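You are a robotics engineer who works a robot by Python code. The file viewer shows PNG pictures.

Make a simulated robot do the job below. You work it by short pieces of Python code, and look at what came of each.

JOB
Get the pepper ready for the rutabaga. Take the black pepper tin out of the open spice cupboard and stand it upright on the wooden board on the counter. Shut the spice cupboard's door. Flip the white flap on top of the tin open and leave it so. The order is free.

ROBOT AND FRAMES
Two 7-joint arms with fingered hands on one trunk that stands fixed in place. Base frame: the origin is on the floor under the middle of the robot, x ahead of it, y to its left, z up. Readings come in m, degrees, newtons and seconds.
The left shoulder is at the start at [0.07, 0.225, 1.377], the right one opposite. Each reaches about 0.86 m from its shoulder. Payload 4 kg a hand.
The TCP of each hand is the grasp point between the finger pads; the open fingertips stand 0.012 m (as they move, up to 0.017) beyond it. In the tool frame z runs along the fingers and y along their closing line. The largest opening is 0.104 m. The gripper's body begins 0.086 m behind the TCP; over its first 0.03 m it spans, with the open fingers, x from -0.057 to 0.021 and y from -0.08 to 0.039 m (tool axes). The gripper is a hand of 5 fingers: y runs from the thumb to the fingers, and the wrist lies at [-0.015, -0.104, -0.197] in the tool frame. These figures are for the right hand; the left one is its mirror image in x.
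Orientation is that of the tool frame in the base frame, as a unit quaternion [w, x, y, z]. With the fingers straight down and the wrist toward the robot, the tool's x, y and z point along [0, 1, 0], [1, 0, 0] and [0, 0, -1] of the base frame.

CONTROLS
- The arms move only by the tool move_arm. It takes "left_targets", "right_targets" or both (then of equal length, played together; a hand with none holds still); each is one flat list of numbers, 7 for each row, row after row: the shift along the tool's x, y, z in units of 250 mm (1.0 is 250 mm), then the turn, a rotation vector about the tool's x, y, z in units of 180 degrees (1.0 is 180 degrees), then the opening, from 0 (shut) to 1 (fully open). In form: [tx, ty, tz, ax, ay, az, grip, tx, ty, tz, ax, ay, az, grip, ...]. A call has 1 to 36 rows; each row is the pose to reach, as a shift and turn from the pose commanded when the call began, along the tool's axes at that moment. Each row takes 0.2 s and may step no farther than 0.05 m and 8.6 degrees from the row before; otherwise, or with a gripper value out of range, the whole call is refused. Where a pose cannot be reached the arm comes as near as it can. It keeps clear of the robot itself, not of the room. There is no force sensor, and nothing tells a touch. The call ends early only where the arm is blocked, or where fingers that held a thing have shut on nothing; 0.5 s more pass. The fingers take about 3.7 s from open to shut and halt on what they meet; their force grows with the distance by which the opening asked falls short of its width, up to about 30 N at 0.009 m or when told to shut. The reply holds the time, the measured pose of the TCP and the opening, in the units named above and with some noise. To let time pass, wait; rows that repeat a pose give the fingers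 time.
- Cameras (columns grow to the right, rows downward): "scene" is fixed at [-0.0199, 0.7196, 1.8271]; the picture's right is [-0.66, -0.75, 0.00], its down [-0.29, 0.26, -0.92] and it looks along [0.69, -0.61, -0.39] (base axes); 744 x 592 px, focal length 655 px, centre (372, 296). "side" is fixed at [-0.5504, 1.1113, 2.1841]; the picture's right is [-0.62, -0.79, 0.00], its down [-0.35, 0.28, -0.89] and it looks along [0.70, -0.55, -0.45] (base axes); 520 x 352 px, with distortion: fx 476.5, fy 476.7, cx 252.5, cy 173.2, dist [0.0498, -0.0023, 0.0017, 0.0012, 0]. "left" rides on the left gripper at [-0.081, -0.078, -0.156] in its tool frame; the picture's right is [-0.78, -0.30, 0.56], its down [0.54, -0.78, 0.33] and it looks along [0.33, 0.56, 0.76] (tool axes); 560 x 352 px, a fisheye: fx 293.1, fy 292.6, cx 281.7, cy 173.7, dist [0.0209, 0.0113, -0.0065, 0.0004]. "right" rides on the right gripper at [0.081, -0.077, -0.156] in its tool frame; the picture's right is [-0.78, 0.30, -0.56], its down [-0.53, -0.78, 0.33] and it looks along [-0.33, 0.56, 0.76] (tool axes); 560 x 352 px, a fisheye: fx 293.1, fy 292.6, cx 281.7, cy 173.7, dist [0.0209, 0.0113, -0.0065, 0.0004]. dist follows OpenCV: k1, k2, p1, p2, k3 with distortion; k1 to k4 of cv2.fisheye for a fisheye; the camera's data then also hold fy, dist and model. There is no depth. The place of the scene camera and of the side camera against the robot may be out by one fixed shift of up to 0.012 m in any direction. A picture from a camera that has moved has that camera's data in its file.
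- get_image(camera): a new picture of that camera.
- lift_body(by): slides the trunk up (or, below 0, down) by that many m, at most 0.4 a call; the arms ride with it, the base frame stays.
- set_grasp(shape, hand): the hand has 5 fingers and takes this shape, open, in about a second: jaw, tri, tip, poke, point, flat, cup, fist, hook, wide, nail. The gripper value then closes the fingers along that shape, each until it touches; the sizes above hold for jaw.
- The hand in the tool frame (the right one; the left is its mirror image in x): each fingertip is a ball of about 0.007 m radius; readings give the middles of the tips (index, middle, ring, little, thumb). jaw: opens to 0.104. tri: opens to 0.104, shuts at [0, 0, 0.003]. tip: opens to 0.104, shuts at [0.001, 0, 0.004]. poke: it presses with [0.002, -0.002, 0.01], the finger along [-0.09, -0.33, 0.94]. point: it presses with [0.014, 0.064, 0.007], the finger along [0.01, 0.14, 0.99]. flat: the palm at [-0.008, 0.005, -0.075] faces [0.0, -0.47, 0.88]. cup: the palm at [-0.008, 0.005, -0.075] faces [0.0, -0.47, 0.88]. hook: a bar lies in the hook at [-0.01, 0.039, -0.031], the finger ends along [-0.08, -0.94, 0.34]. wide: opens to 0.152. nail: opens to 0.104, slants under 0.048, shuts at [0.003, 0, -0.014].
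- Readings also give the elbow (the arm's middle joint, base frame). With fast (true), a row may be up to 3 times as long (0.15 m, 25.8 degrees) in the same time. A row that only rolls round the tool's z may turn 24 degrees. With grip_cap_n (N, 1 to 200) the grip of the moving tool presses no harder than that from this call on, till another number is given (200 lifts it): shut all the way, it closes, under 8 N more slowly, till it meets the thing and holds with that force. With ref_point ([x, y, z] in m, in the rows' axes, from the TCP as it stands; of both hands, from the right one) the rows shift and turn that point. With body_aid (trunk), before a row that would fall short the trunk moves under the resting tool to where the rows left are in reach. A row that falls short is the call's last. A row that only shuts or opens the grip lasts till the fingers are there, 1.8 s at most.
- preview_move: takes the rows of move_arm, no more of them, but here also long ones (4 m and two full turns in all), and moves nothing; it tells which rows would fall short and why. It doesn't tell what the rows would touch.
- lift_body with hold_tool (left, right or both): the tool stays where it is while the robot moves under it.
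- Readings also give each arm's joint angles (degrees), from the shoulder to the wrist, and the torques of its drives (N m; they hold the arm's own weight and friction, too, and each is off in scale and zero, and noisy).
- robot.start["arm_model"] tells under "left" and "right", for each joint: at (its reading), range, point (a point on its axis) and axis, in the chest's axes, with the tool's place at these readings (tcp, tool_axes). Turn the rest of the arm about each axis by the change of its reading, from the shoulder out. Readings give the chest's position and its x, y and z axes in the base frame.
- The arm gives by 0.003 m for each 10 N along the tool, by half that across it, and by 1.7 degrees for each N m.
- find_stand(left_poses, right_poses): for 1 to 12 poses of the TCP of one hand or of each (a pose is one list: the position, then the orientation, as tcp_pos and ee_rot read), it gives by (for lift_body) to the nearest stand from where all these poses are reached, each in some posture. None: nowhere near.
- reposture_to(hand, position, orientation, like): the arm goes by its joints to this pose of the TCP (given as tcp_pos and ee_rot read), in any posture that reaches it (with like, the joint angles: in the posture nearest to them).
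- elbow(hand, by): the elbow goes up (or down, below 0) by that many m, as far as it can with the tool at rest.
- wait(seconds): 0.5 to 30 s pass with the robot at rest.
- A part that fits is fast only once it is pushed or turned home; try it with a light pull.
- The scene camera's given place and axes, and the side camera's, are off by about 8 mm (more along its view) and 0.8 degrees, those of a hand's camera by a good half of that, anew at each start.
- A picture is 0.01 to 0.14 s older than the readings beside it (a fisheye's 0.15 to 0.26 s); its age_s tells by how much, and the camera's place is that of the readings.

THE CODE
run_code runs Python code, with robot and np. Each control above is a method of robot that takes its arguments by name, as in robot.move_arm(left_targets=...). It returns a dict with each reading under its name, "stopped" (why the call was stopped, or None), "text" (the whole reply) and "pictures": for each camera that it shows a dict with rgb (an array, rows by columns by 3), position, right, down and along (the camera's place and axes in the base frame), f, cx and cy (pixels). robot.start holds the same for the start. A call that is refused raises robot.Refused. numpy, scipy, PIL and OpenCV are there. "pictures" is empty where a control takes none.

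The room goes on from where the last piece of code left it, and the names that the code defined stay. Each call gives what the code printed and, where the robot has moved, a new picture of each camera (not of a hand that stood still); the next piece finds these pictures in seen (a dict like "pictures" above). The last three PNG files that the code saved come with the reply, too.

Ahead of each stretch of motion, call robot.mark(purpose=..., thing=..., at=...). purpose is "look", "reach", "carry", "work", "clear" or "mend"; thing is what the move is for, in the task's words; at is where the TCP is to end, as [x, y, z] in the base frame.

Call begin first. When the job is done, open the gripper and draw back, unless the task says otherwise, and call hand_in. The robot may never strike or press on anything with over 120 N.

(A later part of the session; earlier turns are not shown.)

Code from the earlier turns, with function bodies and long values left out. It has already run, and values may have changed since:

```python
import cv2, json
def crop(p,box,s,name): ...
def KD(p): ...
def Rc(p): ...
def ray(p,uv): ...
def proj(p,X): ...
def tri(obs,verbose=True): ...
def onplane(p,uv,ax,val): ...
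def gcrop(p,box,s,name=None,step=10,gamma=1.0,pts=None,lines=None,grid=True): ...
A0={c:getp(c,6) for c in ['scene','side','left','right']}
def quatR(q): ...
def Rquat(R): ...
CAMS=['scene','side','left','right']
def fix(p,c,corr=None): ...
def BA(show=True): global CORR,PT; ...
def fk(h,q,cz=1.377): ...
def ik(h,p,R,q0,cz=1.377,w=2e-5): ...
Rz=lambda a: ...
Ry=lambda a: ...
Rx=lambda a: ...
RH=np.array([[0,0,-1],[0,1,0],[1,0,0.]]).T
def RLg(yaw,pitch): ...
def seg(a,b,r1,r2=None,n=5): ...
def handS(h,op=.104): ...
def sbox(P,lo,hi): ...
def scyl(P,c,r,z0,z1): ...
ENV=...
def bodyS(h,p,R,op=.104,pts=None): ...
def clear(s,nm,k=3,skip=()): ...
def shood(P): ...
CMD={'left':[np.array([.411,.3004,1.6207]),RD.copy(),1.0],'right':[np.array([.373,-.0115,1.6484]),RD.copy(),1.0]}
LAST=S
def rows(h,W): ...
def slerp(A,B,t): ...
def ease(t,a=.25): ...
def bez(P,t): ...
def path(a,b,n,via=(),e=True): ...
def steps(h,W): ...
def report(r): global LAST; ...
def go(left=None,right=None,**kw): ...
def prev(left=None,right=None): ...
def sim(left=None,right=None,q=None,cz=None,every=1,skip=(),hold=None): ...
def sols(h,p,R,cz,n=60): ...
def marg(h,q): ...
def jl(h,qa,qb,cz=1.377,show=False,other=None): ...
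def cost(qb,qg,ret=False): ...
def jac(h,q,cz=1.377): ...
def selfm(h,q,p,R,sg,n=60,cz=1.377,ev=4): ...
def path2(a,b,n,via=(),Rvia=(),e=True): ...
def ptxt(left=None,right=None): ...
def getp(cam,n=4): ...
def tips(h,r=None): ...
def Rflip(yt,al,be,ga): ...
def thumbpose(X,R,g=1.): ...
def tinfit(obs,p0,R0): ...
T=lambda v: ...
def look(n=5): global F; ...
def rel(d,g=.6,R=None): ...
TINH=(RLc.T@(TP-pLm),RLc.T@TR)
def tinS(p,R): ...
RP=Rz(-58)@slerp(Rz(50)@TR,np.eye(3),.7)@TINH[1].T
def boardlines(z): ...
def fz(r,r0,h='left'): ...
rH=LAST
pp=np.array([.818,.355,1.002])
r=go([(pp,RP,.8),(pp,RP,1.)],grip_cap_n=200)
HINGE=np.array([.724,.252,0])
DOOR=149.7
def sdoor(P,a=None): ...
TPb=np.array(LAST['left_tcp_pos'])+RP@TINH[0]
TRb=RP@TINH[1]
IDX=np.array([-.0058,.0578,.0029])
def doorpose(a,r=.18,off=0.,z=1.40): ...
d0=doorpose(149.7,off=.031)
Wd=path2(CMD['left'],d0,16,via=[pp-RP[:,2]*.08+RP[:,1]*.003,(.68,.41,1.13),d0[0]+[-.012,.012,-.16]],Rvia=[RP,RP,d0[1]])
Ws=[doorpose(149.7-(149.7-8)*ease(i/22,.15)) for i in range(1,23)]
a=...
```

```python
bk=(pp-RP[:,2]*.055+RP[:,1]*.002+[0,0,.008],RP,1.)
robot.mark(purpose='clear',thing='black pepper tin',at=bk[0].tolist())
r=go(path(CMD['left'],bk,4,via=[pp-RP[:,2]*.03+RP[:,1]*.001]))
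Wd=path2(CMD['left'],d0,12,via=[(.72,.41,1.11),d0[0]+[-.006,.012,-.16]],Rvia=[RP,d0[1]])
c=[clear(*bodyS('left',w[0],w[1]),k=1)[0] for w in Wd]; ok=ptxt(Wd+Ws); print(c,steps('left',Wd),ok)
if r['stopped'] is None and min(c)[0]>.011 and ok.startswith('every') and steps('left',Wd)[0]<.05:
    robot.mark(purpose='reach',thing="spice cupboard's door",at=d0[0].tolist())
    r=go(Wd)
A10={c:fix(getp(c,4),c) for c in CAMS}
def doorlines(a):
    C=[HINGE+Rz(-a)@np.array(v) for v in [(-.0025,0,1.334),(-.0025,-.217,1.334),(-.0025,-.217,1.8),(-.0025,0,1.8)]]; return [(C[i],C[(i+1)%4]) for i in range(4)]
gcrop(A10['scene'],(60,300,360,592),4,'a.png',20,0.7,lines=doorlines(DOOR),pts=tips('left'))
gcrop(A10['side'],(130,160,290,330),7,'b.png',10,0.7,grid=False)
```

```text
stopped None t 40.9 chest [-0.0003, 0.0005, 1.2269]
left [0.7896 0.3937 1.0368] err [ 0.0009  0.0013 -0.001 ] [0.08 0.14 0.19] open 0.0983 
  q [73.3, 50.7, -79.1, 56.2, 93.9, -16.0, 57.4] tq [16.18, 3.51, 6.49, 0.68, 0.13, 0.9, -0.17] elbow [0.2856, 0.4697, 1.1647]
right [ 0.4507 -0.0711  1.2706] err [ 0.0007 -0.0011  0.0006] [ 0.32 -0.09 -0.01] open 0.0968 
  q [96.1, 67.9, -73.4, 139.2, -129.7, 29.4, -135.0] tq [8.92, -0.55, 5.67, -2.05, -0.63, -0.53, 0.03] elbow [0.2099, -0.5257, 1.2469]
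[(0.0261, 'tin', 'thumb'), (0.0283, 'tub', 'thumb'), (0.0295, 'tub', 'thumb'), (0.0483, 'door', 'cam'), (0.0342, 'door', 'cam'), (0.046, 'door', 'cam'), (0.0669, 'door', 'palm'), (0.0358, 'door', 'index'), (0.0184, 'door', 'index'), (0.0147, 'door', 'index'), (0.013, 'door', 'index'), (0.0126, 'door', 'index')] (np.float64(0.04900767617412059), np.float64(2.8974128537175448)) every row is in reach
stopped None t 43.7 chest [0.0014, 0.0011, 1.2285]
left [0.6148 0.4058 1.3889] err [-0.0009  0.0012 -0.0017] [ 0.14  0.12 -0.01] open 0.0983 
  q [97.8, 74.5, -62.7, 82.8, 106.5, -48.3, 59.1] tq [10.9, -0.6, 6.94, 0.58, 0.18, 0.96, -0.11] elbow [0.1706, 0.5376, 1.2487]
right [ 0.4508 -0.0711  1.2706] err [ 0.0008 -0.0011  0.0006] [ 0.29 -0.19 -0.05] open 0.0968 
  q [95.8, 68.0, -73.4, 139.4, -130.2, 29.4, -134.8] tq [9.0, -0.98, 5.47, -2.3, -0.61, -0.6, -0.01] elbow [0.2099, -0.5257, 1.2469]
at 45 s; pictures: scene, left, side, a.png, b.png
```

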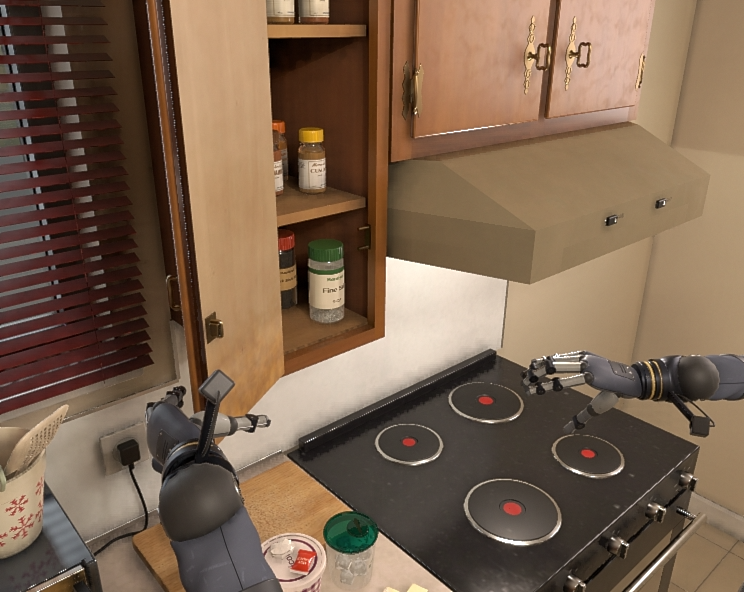

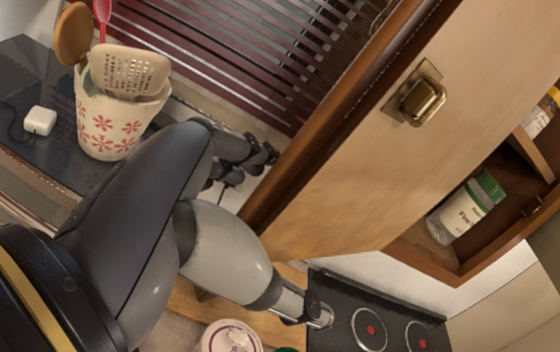

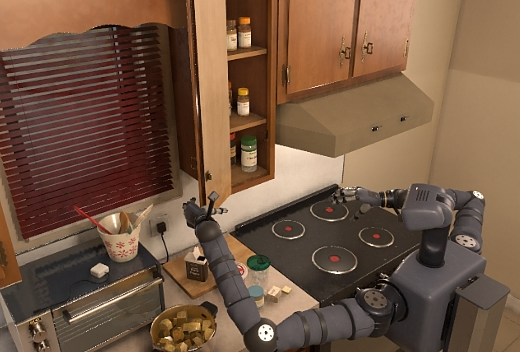

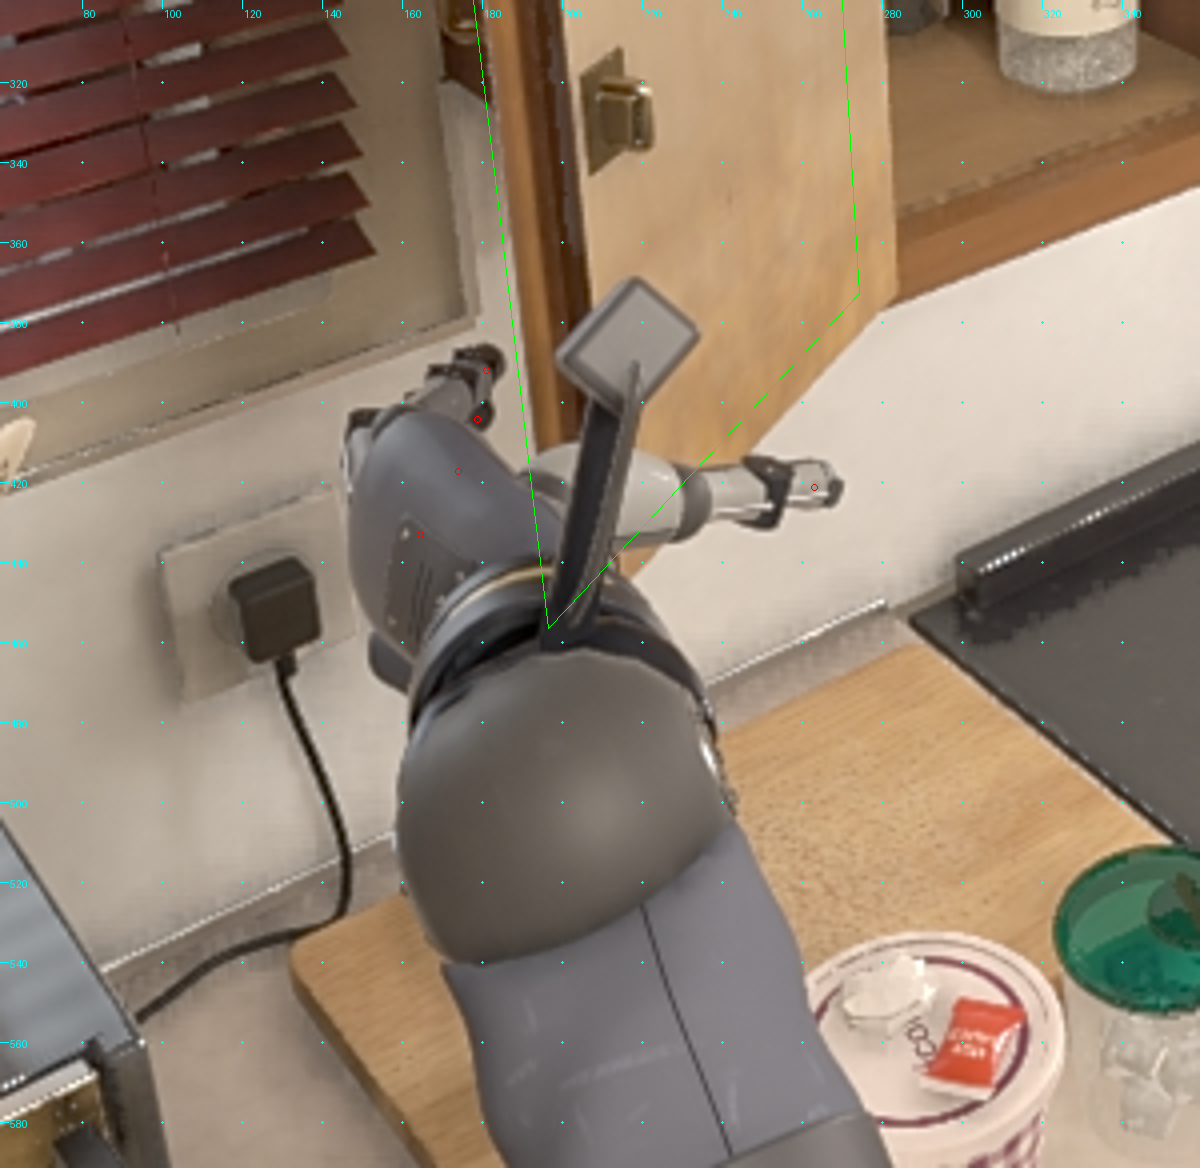

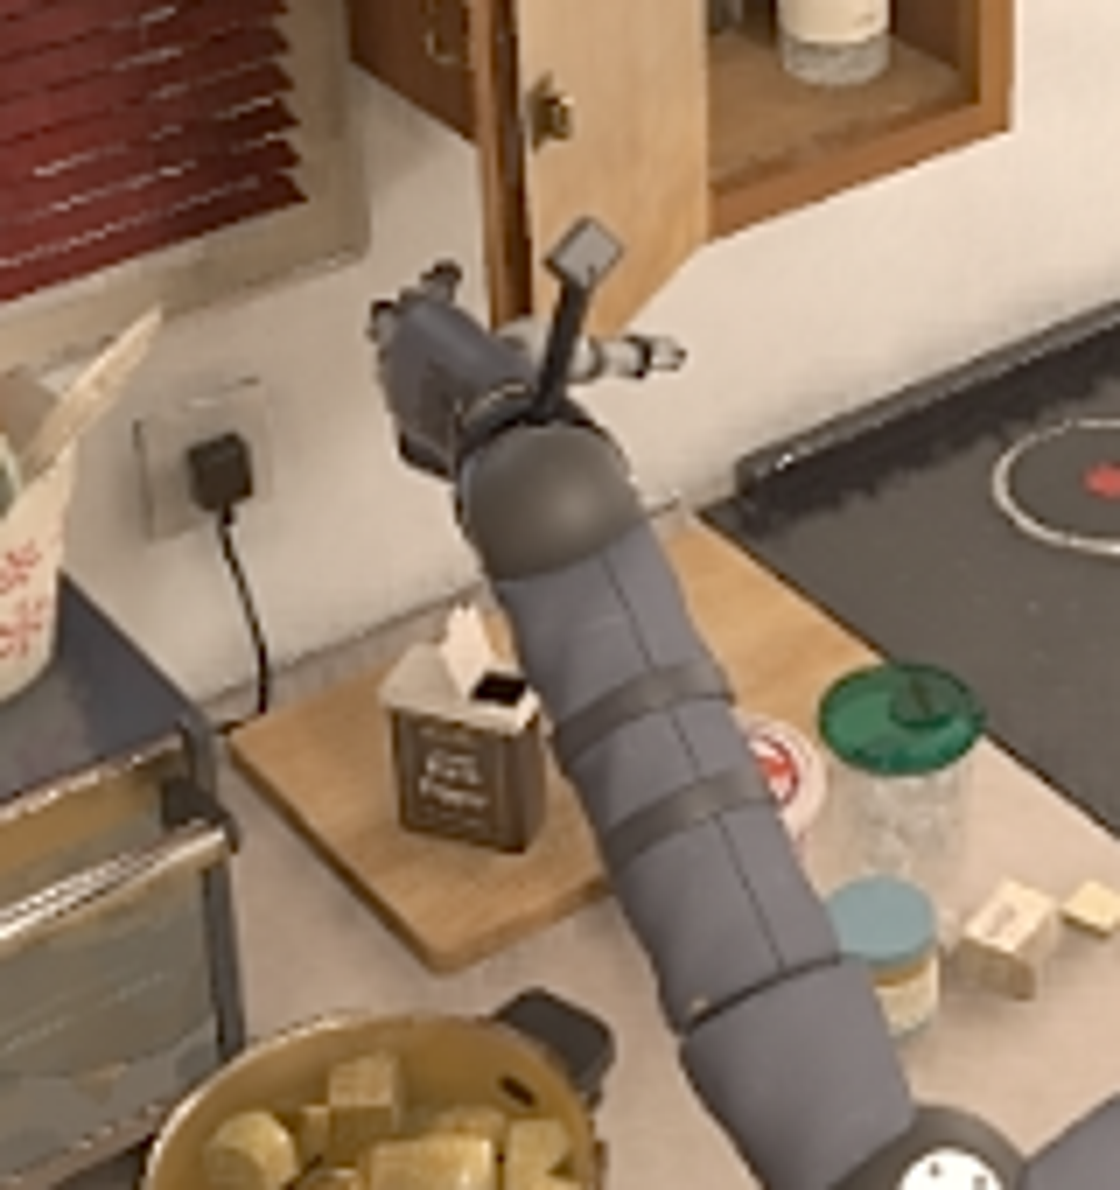

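```python
Ws=[]
for i in range(1,27):
    t=ease(i/26,.2); a=149.7-(149.7-14)*t
    Ws.append(doorpose(a,off=.031*max(0,1-t/.3)))
ok=ptxt(Ws+[doorpose(1)]); print(steps('left',Ws),ok)
if ok.startswith('every'):
    robot.mark(purpose='work',thing="spice cupboard's door",at=doorpose(3)[0].tolist())
    r=go(Ws); print(r['left_fingertips'],tips('left'))
    A11={c:fix(getp(c,4),c) for c in CAMS}
    gcrop(A11['scene'],(220,150,480,420),4,'a.png',20,0.7,lines=doorlines(13),pts=tips('left'))
    gcrop(A11['right'],(220,0,500,260),4,'b.png',20,0.7,lines=doorlines(13))
```

```text
(np.float64(0.02543183814621389), np.float64(3.551275216043094)) every row is in reach
stopped None t 53.1 chest [-0.0004, -0.0002, 1.2266]
left [0.6572 0.0773 1.3455] err [0.0004 0.0009 0.0004] [0.02 0.15 0.25] open 0.0965 
  q [94.9, 38.9, -87.2, 111.0, -20.3, -66.6, 120.1] tq [14.7, 0.1, 7.37, -0.78, -0.93, -0.23, -0.07] elbow [0.3368, 0.4158, 1.2508]
right [ 0.4505 -0.0711  1.2707] err [ 0.0005 -0.0011  0.0007] [ 0.29 -0.19 -0.05] open 0.0968 
  q [96.1, 67.9, -73.4, 139.3, -129.7, 29.4, -135.0] tq [8.9, -0.14, 5.41, -2.13, -0.64, -0.53, 0.02] elbow [0.2099, -0.5257, 1.2469]
[[-0.0054, 0.0592, 0.0017], [0.0112, 0.0585, 0.0048], [0.0275, 0.0594, 0.0001], [0.0426, 0.0576, -0.0186], [0.0004, -0.0596, 0.0022]] [[0.6728 0.0888 1.4017]
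 [0.68   0.1024 1.3947]
 [0.6803 0.1189 1.3905]
 [0.6665 0.1383 1.3864]
 [0.6437 0.0599 1.2901]]
at 55 s; pictures: scene, left, side, a.png, b.png
```

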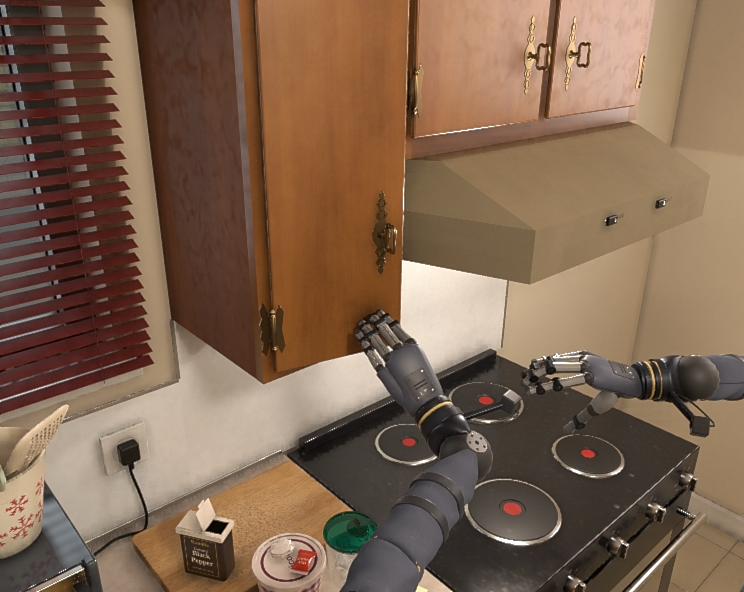

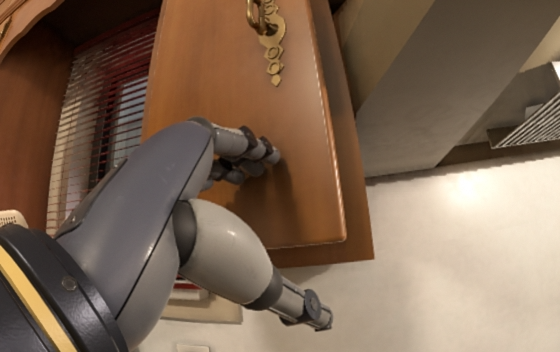

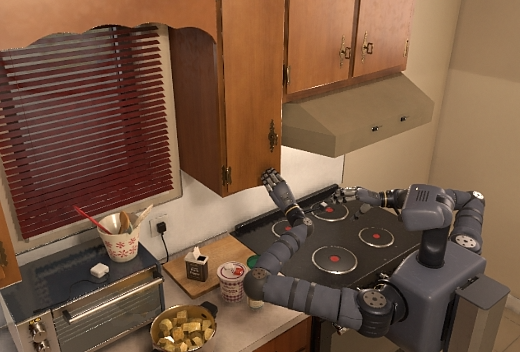

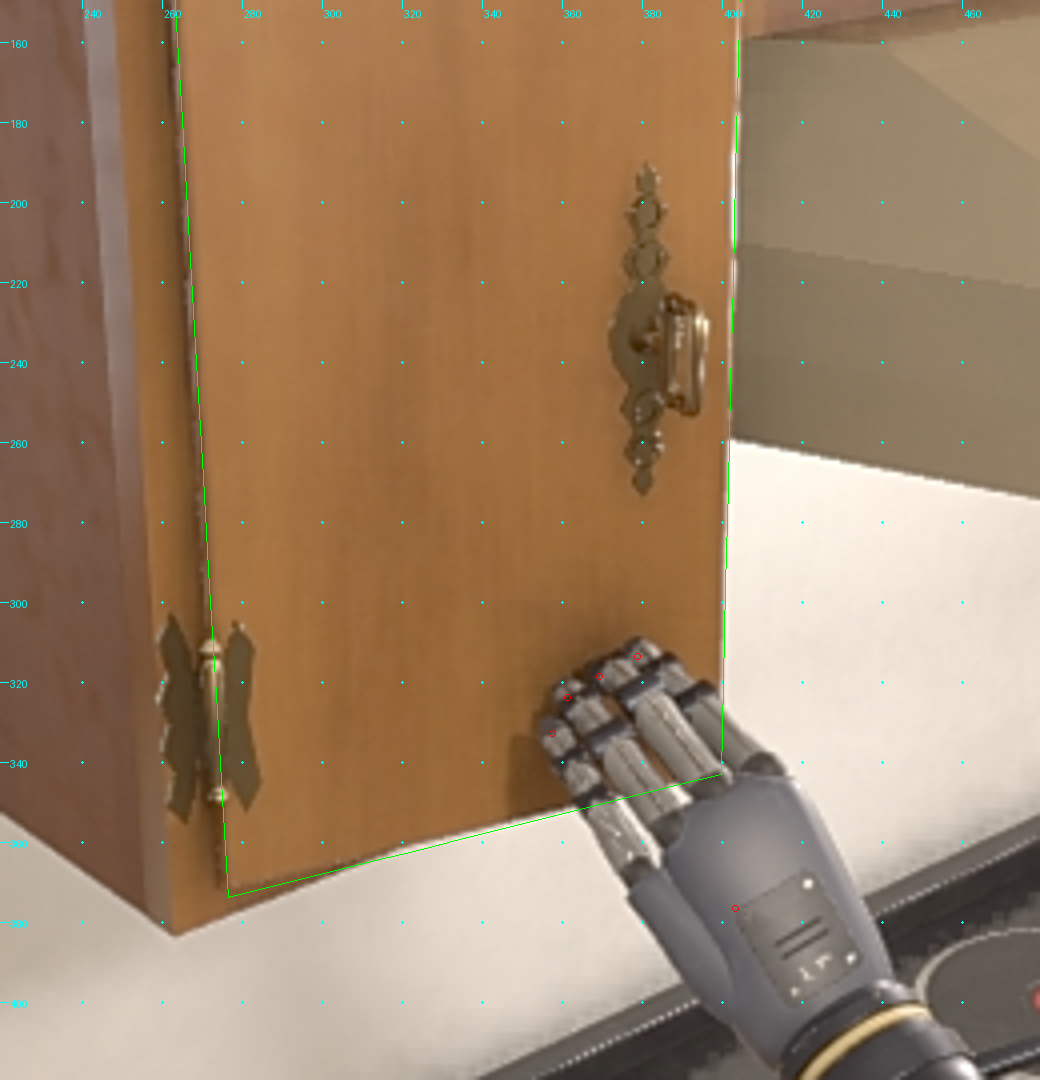

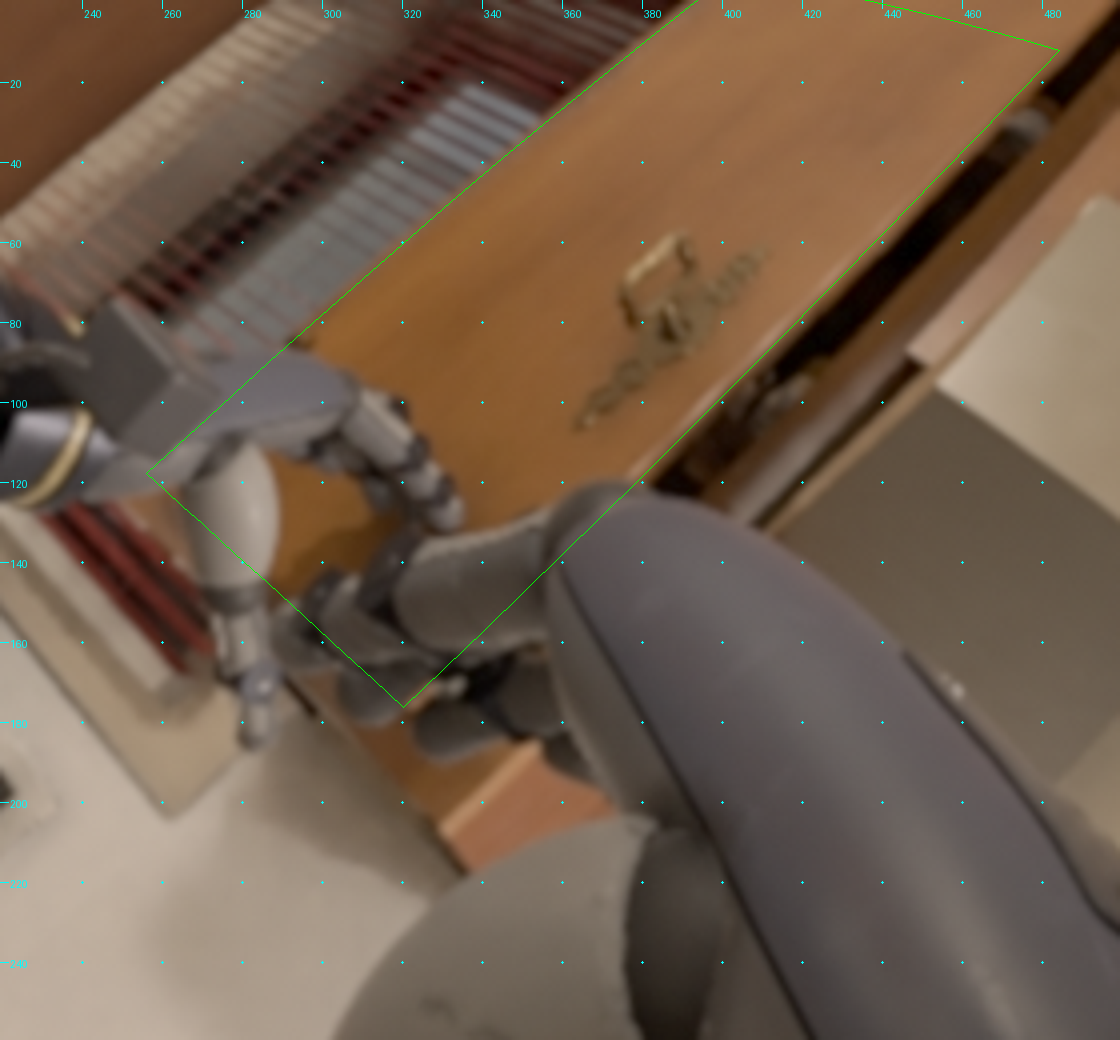

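```python
rD=LAST; p0,R0,_=CMD['left']
W=[(p0+[dx,-.004*min(1,dx/.025),0],R0,1.) for dx in (.005,.013,.021,.028,.033,.036)]
robot.mark(purpose='work',thing="spice cupboard's door",at=W[-1][0].tolist())
r=go(W); print(r['left_fingertips'],tips('left'),fz(r,rD))
def doorlook():
    global A12
    A12={c:fix(getp(c,4),c) for c in ('scene','left','right')}
    gcrop(A12['scene'],(240,170,440,400),5,'a.png',20,0.7,lines=doorlines(0))
    gcrop(A12['right'],(290,0,520,230),5,'b.png',20,0.7,lines=doorlines(0))
    gcrop(A12['left'],(230,0,460,300),4,'c.png',20,0.7,lines=doorlines(0))
doorlook()
```

```text
stopped None t 56.7 chest [-0.0003, -0.0003, 1.2263]
left [0.6931 0.0731 1.346 ] err [0.0003 0.0007 0.0009] [0.02 0.15 0.25] open 0.0966 
  q [94.8, 35.7, -87.7, 102.6, -21.8, -61.9, 122.7] tq [16.13, 0.53, 7.46, -0.34, -0.81, -0.3, -0.14] elbow [0.349, 0.4015, 1.2489]
right [ 0.4506 -0.0712  1.2706] err [ 0.0006 -0.0012  0.0006] [ 0.29 -0.19 -0.05] open 0.0968 
  q [96.2, 67.9, -73.4, 139.2, -129.7, 29.4, -135.0] tq [8.8, -0.76, 5.7, -2.23, -0.62, -0.58, -0.02] elbow [0.2099, -0.5257, 1.2469]
[[-0.0054, 0.0592, 0.0017], [0.0112, 0.0585, 0.0048], [0.0275, 0.0594, 0.0001], [0.0426, 0.0576, -0.0186], [0.0004, -0.0596, 0.0022]] [[0.7087 0.0846 1.4022]
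 [0.7159 0.0982 1.3952]
 [0.7162 0.1147 1.391 ]
 [0.7024 0.1341 1.3869]
 [0.6796 0.0557 1.2906]] [ 1.6 -0.8  0.5]
at 58 s; pictures: scene, left, side, a.png, b.png, c.png
```

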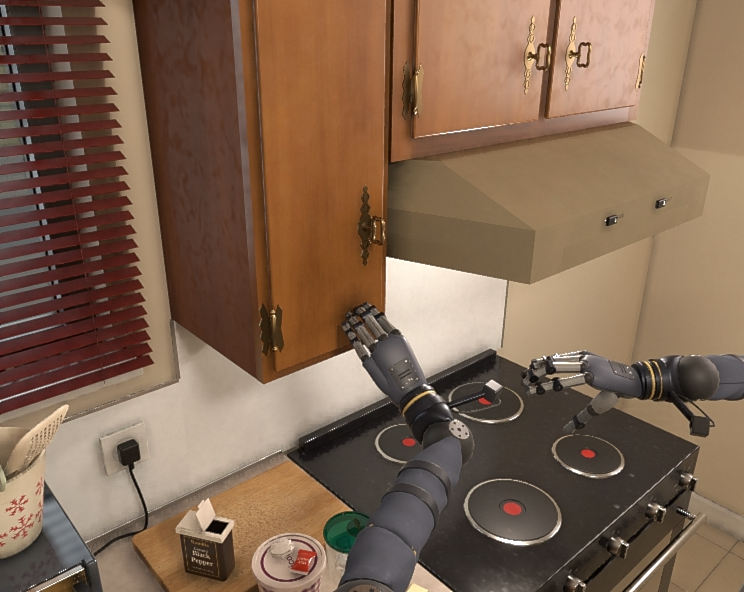

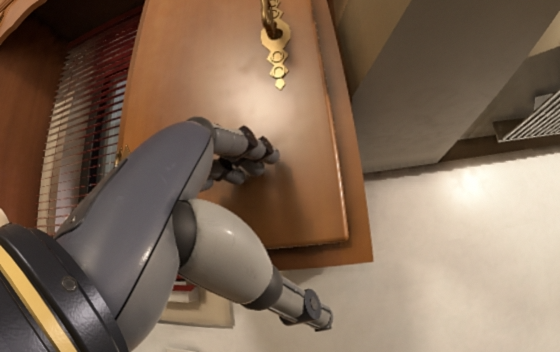

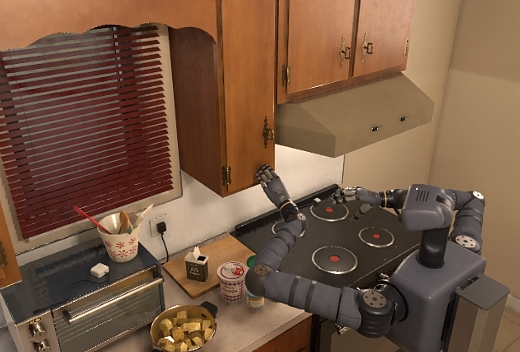

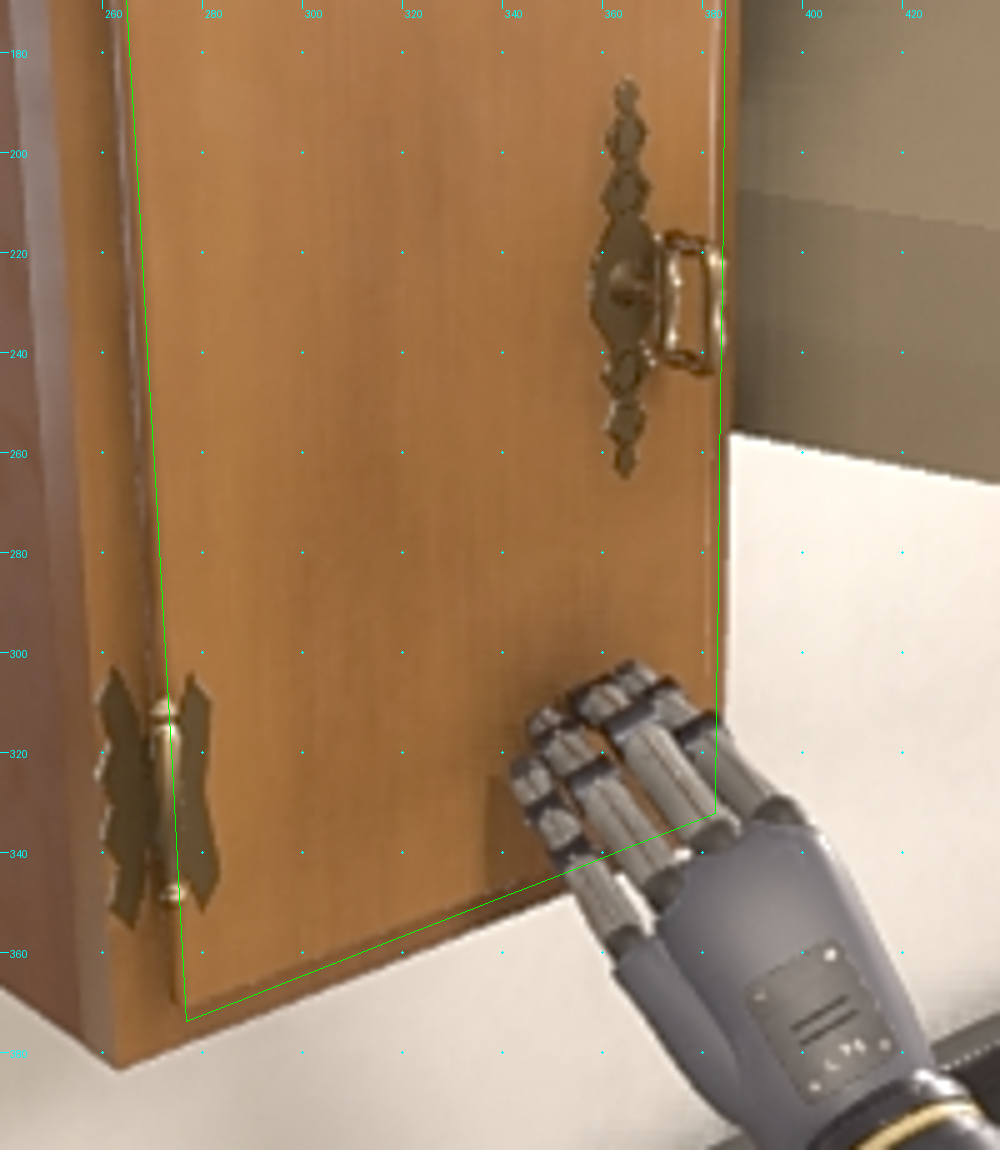

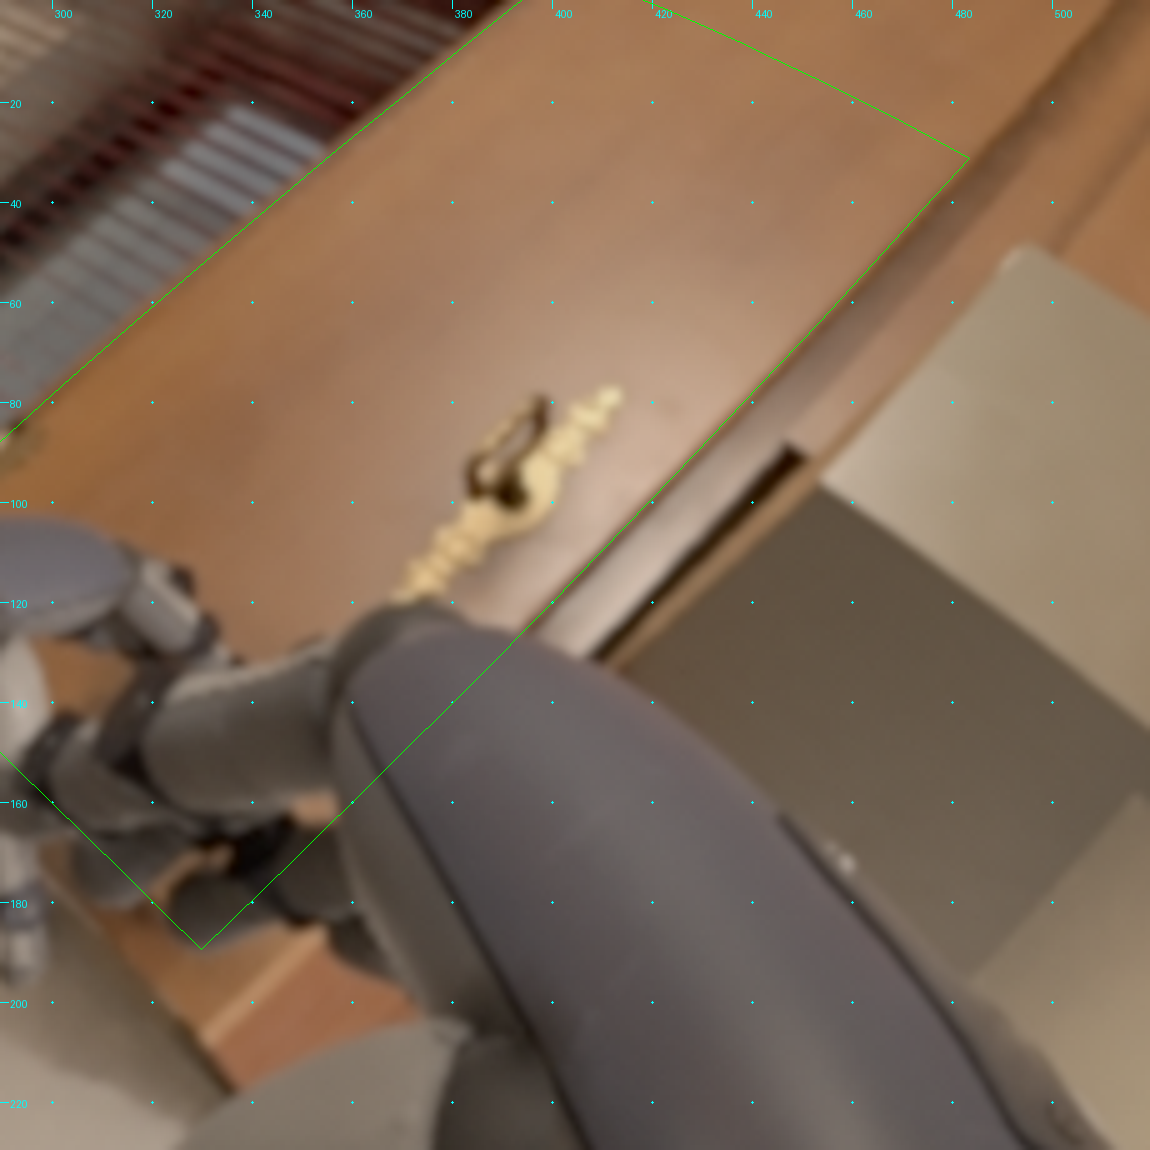

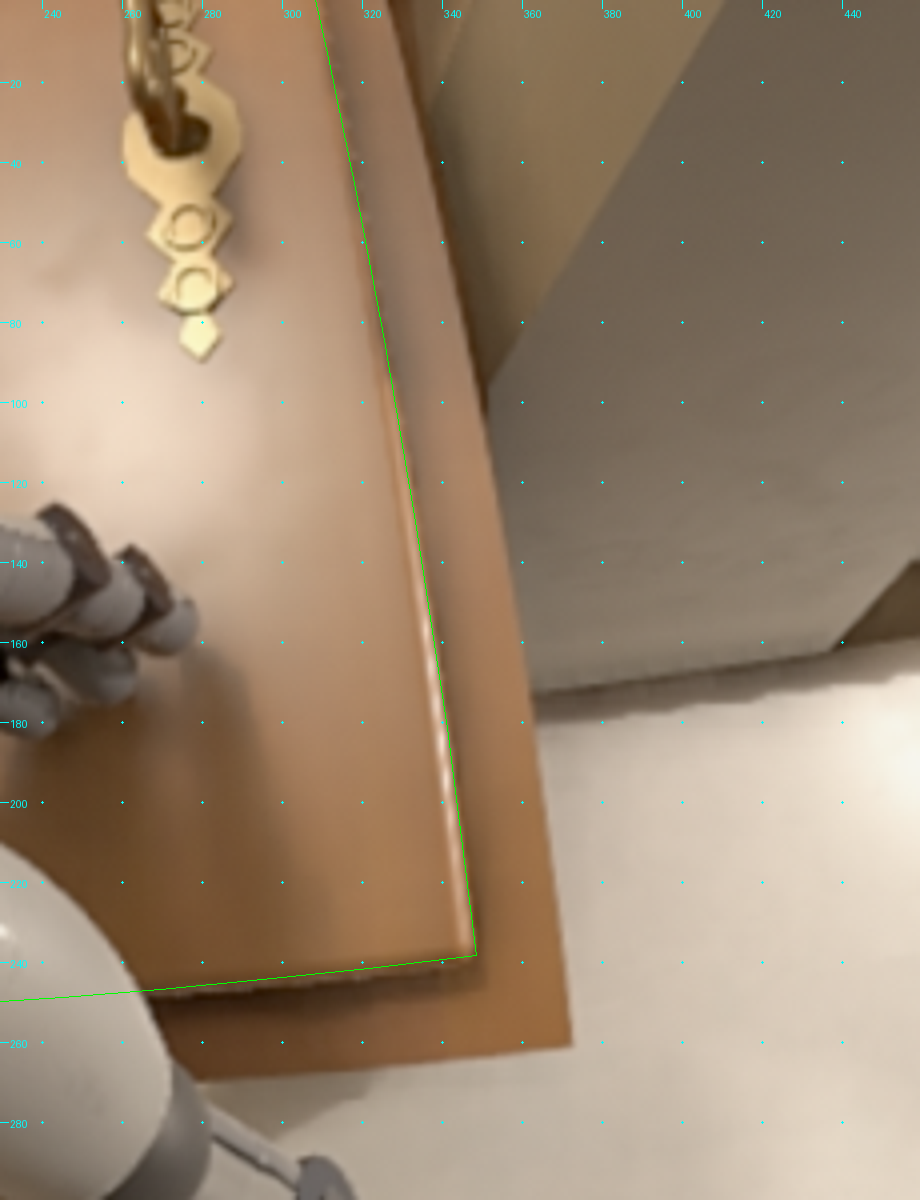

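```python
B=A12; rE=LAST; p0,R0,_=CMD['left']
W=[(p0+[dx,0,0],R0,1.) for dx in (.0025,.0045)]
robot.mark(purpose='work',thing="spice cupboard's door",at=W[-1][0].tolist())
r=go(W); print(r['left_fingertips'],tips('left'),fz(r,rE))
doorlook()
def shift(a,b,box=(352,180,388,270)):
    g=lambda p:np.array(p['rgb'],np.float32)[box[1]:box[3],box[0]:box[2]].mean(2)
    return cv2.findTransformECC(g(a),g(b),np.eye(2,3,dtype=np.float32),cv2.MOTION_TRANSLATION)[1][:,2]
print('handle shift px',shift(B['scene'],A12['scene']))
```

```text
stopped None t 59.0 chest [-0.0013, -0.0006, 1.226]
left [0.6953 0.0736 1.3456] err [-0.002   0.0012  0.0005] [-0.27 -0.17  0.22] open 0.0966 
  q [94.6, 35.4, -87.6, 102.0, -22.2, -61.8, 122.9] tq [15.82, 0.27, 7.44, -1.71, -0.66, -0.25, -0.05] elbow [0.3474, 0.4027, 1.2518]
right [ 0.4489 -0.0702  1.2688] err [-0.0011 -0.0002 -0.0012] [ 0.19 -0.16 -0.07] open 0.0968 
  q [96.2, 67.9, -73.4, 139.2, -129.6, 29.4, -135.0] tq [9.0, -0.2, 5.52, -2.27, -0.6, -0.63, -0.04] elbow [0.211, -0.5227, 1.2483]
[[-0.0054, 0.0592, 0.0017], [0.0112, 0.0585, 0.0048], [0.0269, 0.059, 0.0003], [0.0426, 0.0576, -0.0186], [0.0004, -0.0596, 0.0022]] [[0.7106 0.0854 1.4018]
 [0.7178 0.099  1.3948]
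 [0.718  0.1147 1.3903]
 [0.7044 0.1348 1.3863]
 [0.6821 0.0559 1.2902]] [-5.7  1.6 -1.1]
handle shift px [-0.0062 -0.0289]
at 60 s; pictures: scene, left, side, a.png, b.png, c.png
```

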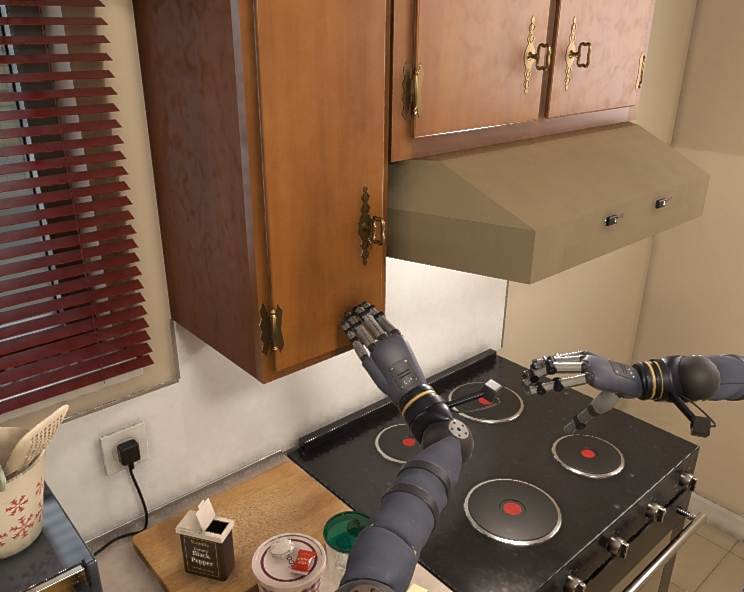

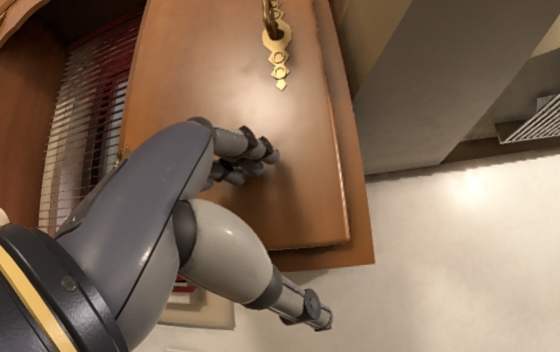

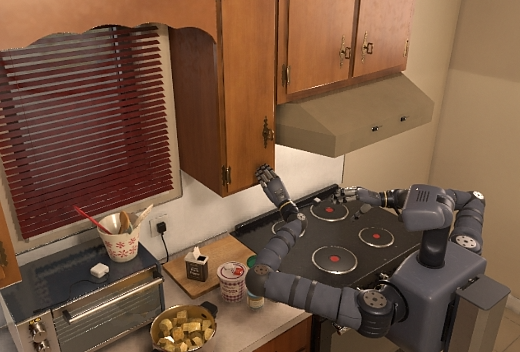

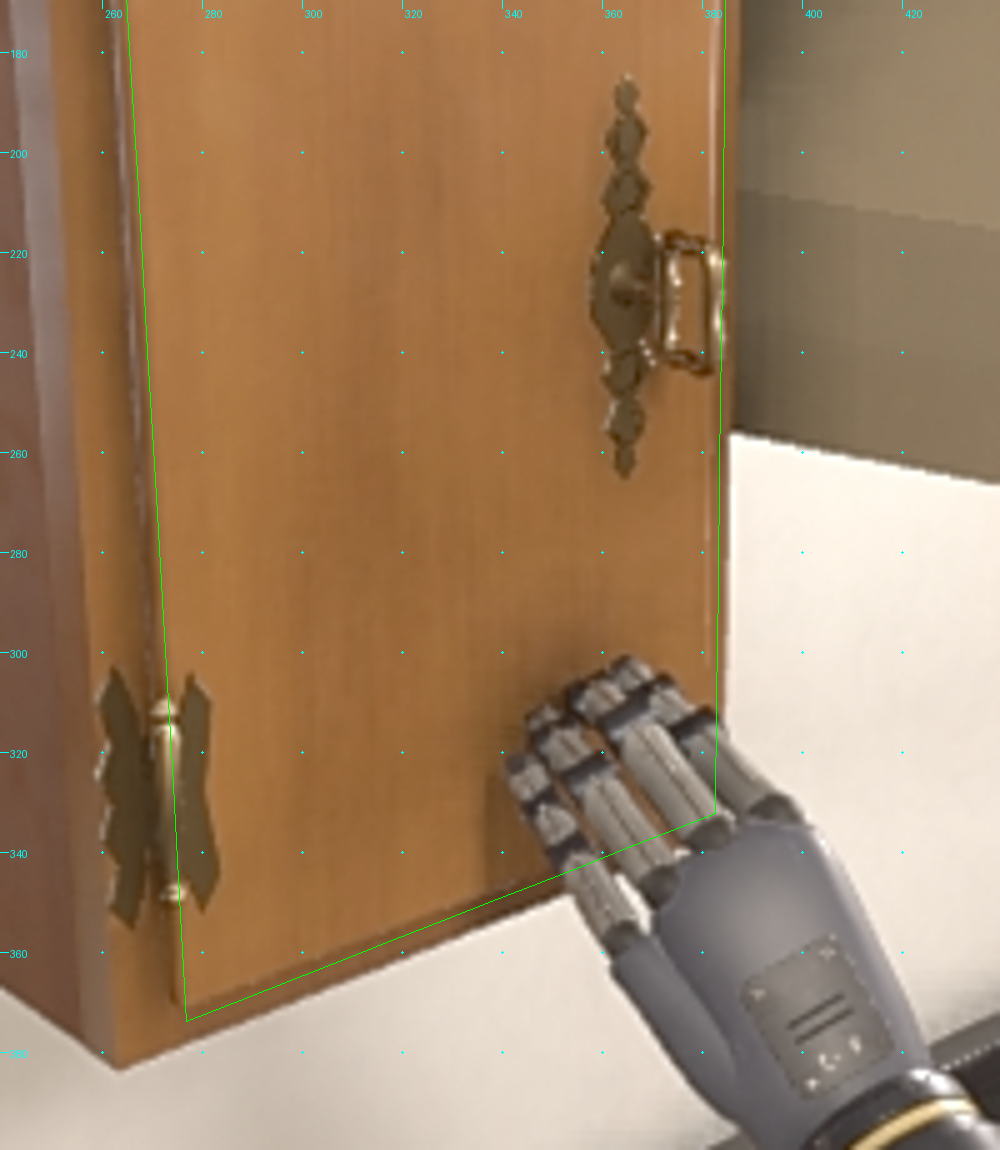

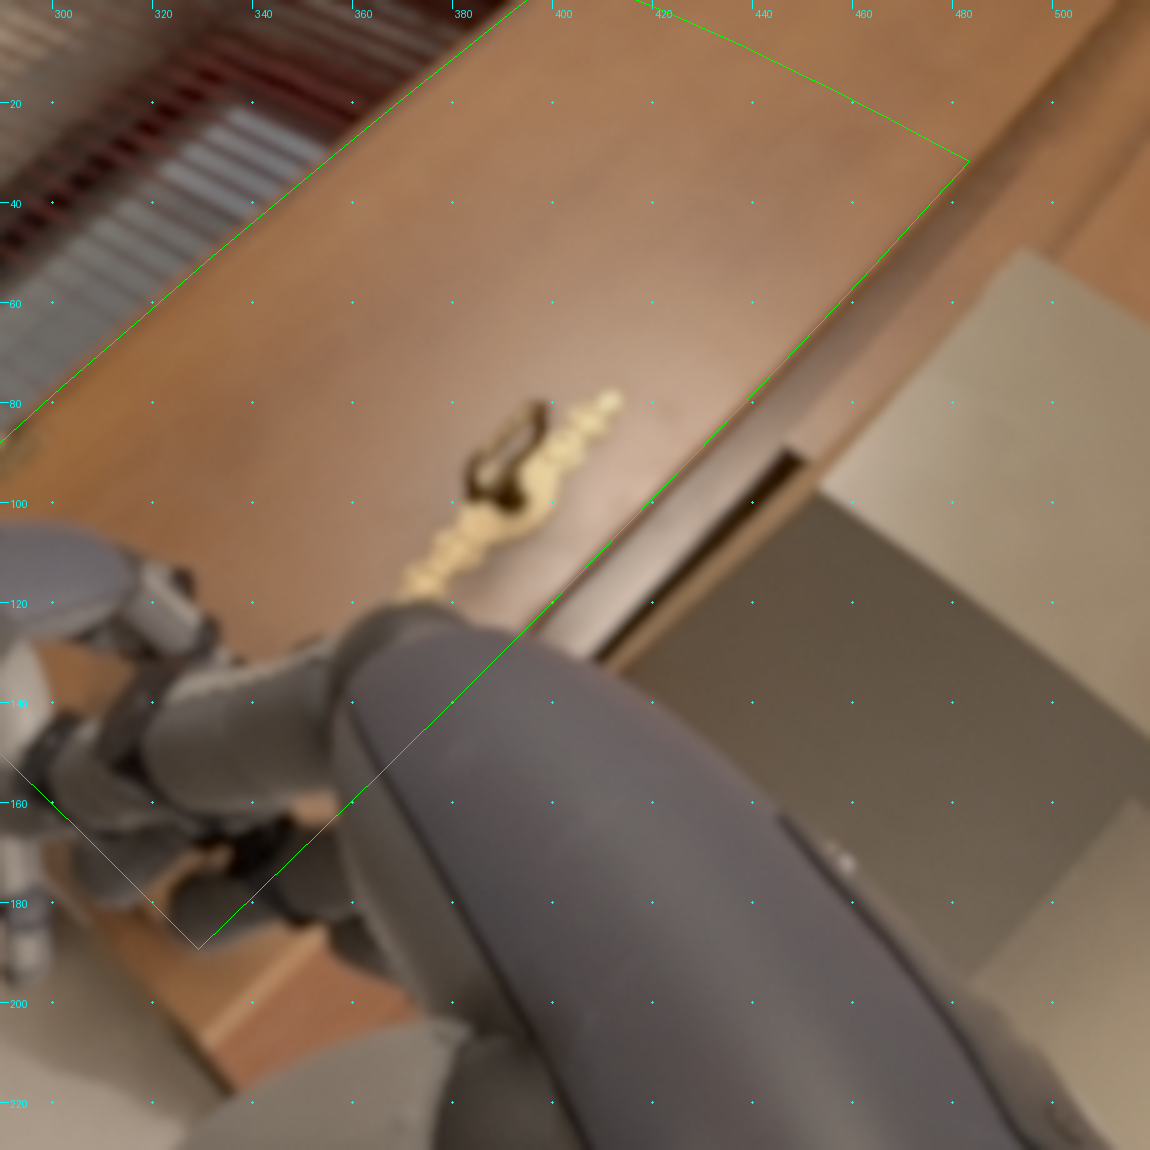

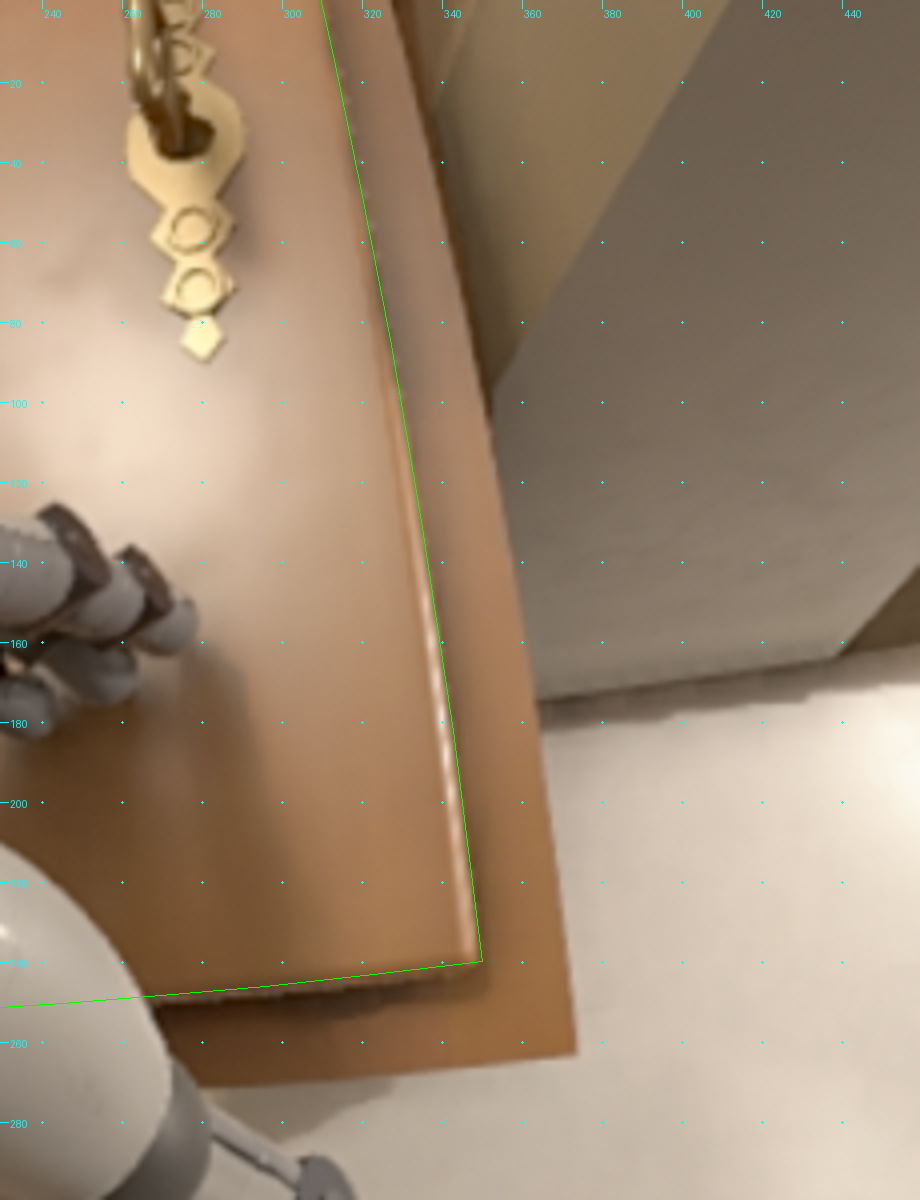

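```python
B=A12; p0,R0,_=CMD['left']
W=path(CMD['left'],(np.array([.58,.16,1.335]),R0,1.),7,via=[(.645,.085,1.345)])
ok=ptxt(W); print(ok); q=sim(W,every=1,skip=('door',))
if ok.startswith('every'):
    robot.mark(purpose='clear',thing="spice cupboard's door",at=W[-1][0].tolist())
    r=go(W)
E={c:getp(c,6) for c in ('scene','side','right')}
print('door handle shift px',shift(B['scene'],E['scene']))
for n,c,b in [('tub','scene',(255,535,325,590)),('board','scene',(125,510,172,570)),('crock','scene',(0,400,70,560)),('pot','side',(148,298,220,350))]: print(n,shift(A0[c],E[c],b))
gcrop(E['scene'],(120,460,400,592),5,'a.png',grid=False,gamma=.8)
gcrop(E['side'],(130,100,330,340),5,'b.png',grid=False,gamma=.8)
gcrop(E['right'],(0,60,280,340),4,'c.png',grid=False,gamma=.8)
```

```text
every row is in reach
0 self 0.033 cam index 
  left [0.692 0.074 1.345] q[ 95  36 -88 103 -22 -62 123] e0.000 el[0.35 0.4  1.25] [(0.0388, 'cfloor', 'ring'), (0.0394, 'stileR', 'index')]
1 self 0.035 cam index 
  left [0.674 0.081 1.345] q[ 95  38 -88 107 -21 -64 122] e0.000 el[0.34 0.41 1.25] [(0.0473, 'cfloor', 'ring'), (0.0551, 'stileR', 'index')]
2 self 0.047 cam index 
  left [0.653 0.093 1.343] q[ 95  42 -87 113 -21 -65 121] e0.000 el[0.33 0.43 1.25] [(0.0621, 'cfloor', 'ring'), (0.0788, 'stileR', 'index')]
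3 self 0.069 cam index 
  left [0.631 0.11  1.341] q[ 95  46 -87 118 -20 -66 120] e0.000 el[0.31 0.45 1.25] [(0.0803, 'cfloor', 'ring'), (0.1065, 'stileR', 'index')]
4 self 0.098 cam index 
  left [0.607 0.131 1.339] q[ 95  52 -87 124 -20 -67 120] e0.000 el[0.29 0.47 1.25] [(0.1007, 'cfloor', 'ring'), (0.1161, 'stileL', 'ring')]
5 self 0.126 cam index 
  left [0.587 0.152 1.336] q[ 95  57 -87 128 -20 -66 121] e0.000 el[0.27 0.49 1.24] [(0.1192, 'cfloor', 'ring'), (0.1242, 'stileL', 'ring')]
6 self 0.136 cam index 
  left [0.58  0.16  1.335] q[ 95  59 -87 130 -20 -66 121] e0.000 el[0.26 0.5  1.24] [(0.1257, 'cfloor', 'ring'), (0.1282, 'stileL', 'ring')]
stopped None t 64.3 chest [-0.0001, 0.001, 1.2287]
left [0.5792 0.1598 1.3351] err [-0.0008 -0.0002  0.0001] [-0.08  0.18  0.38] open 0.1014 
  q [94.1, 59.2, -87.0, 130.4, -20.5, -66.0, 121.1] tq [11.35, -0.15, 6.67, -0.87, -0.84, -0.2, -0.13] elbow [0.2553, 0.4973, 1.2429]
right [ 0.449  -0.0708  1.2699] err [-0.001  -0.0008 -0.0001] [ 0.26 -0.1   0.12] open 0.0968 
  q [95.8, 68.0, -73.4, 139.4, -130.2, 29.3, -134.8] tq [9.14, -0.33, 6.08, -2.36, -0.56, -0.55, -0.01] elbow [0.2101, -0.5235, 1.2491]
door handle shift px [-0.0048 -0.021 ]
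tub [0.0012 0.0012]
board [-0.0402 -0.043 ]
crock [0.0346 0.0337]
pot [0.0192 0.0402]
at 66 s; pictures: scene, left, side, a.png, b.png, c.png
```

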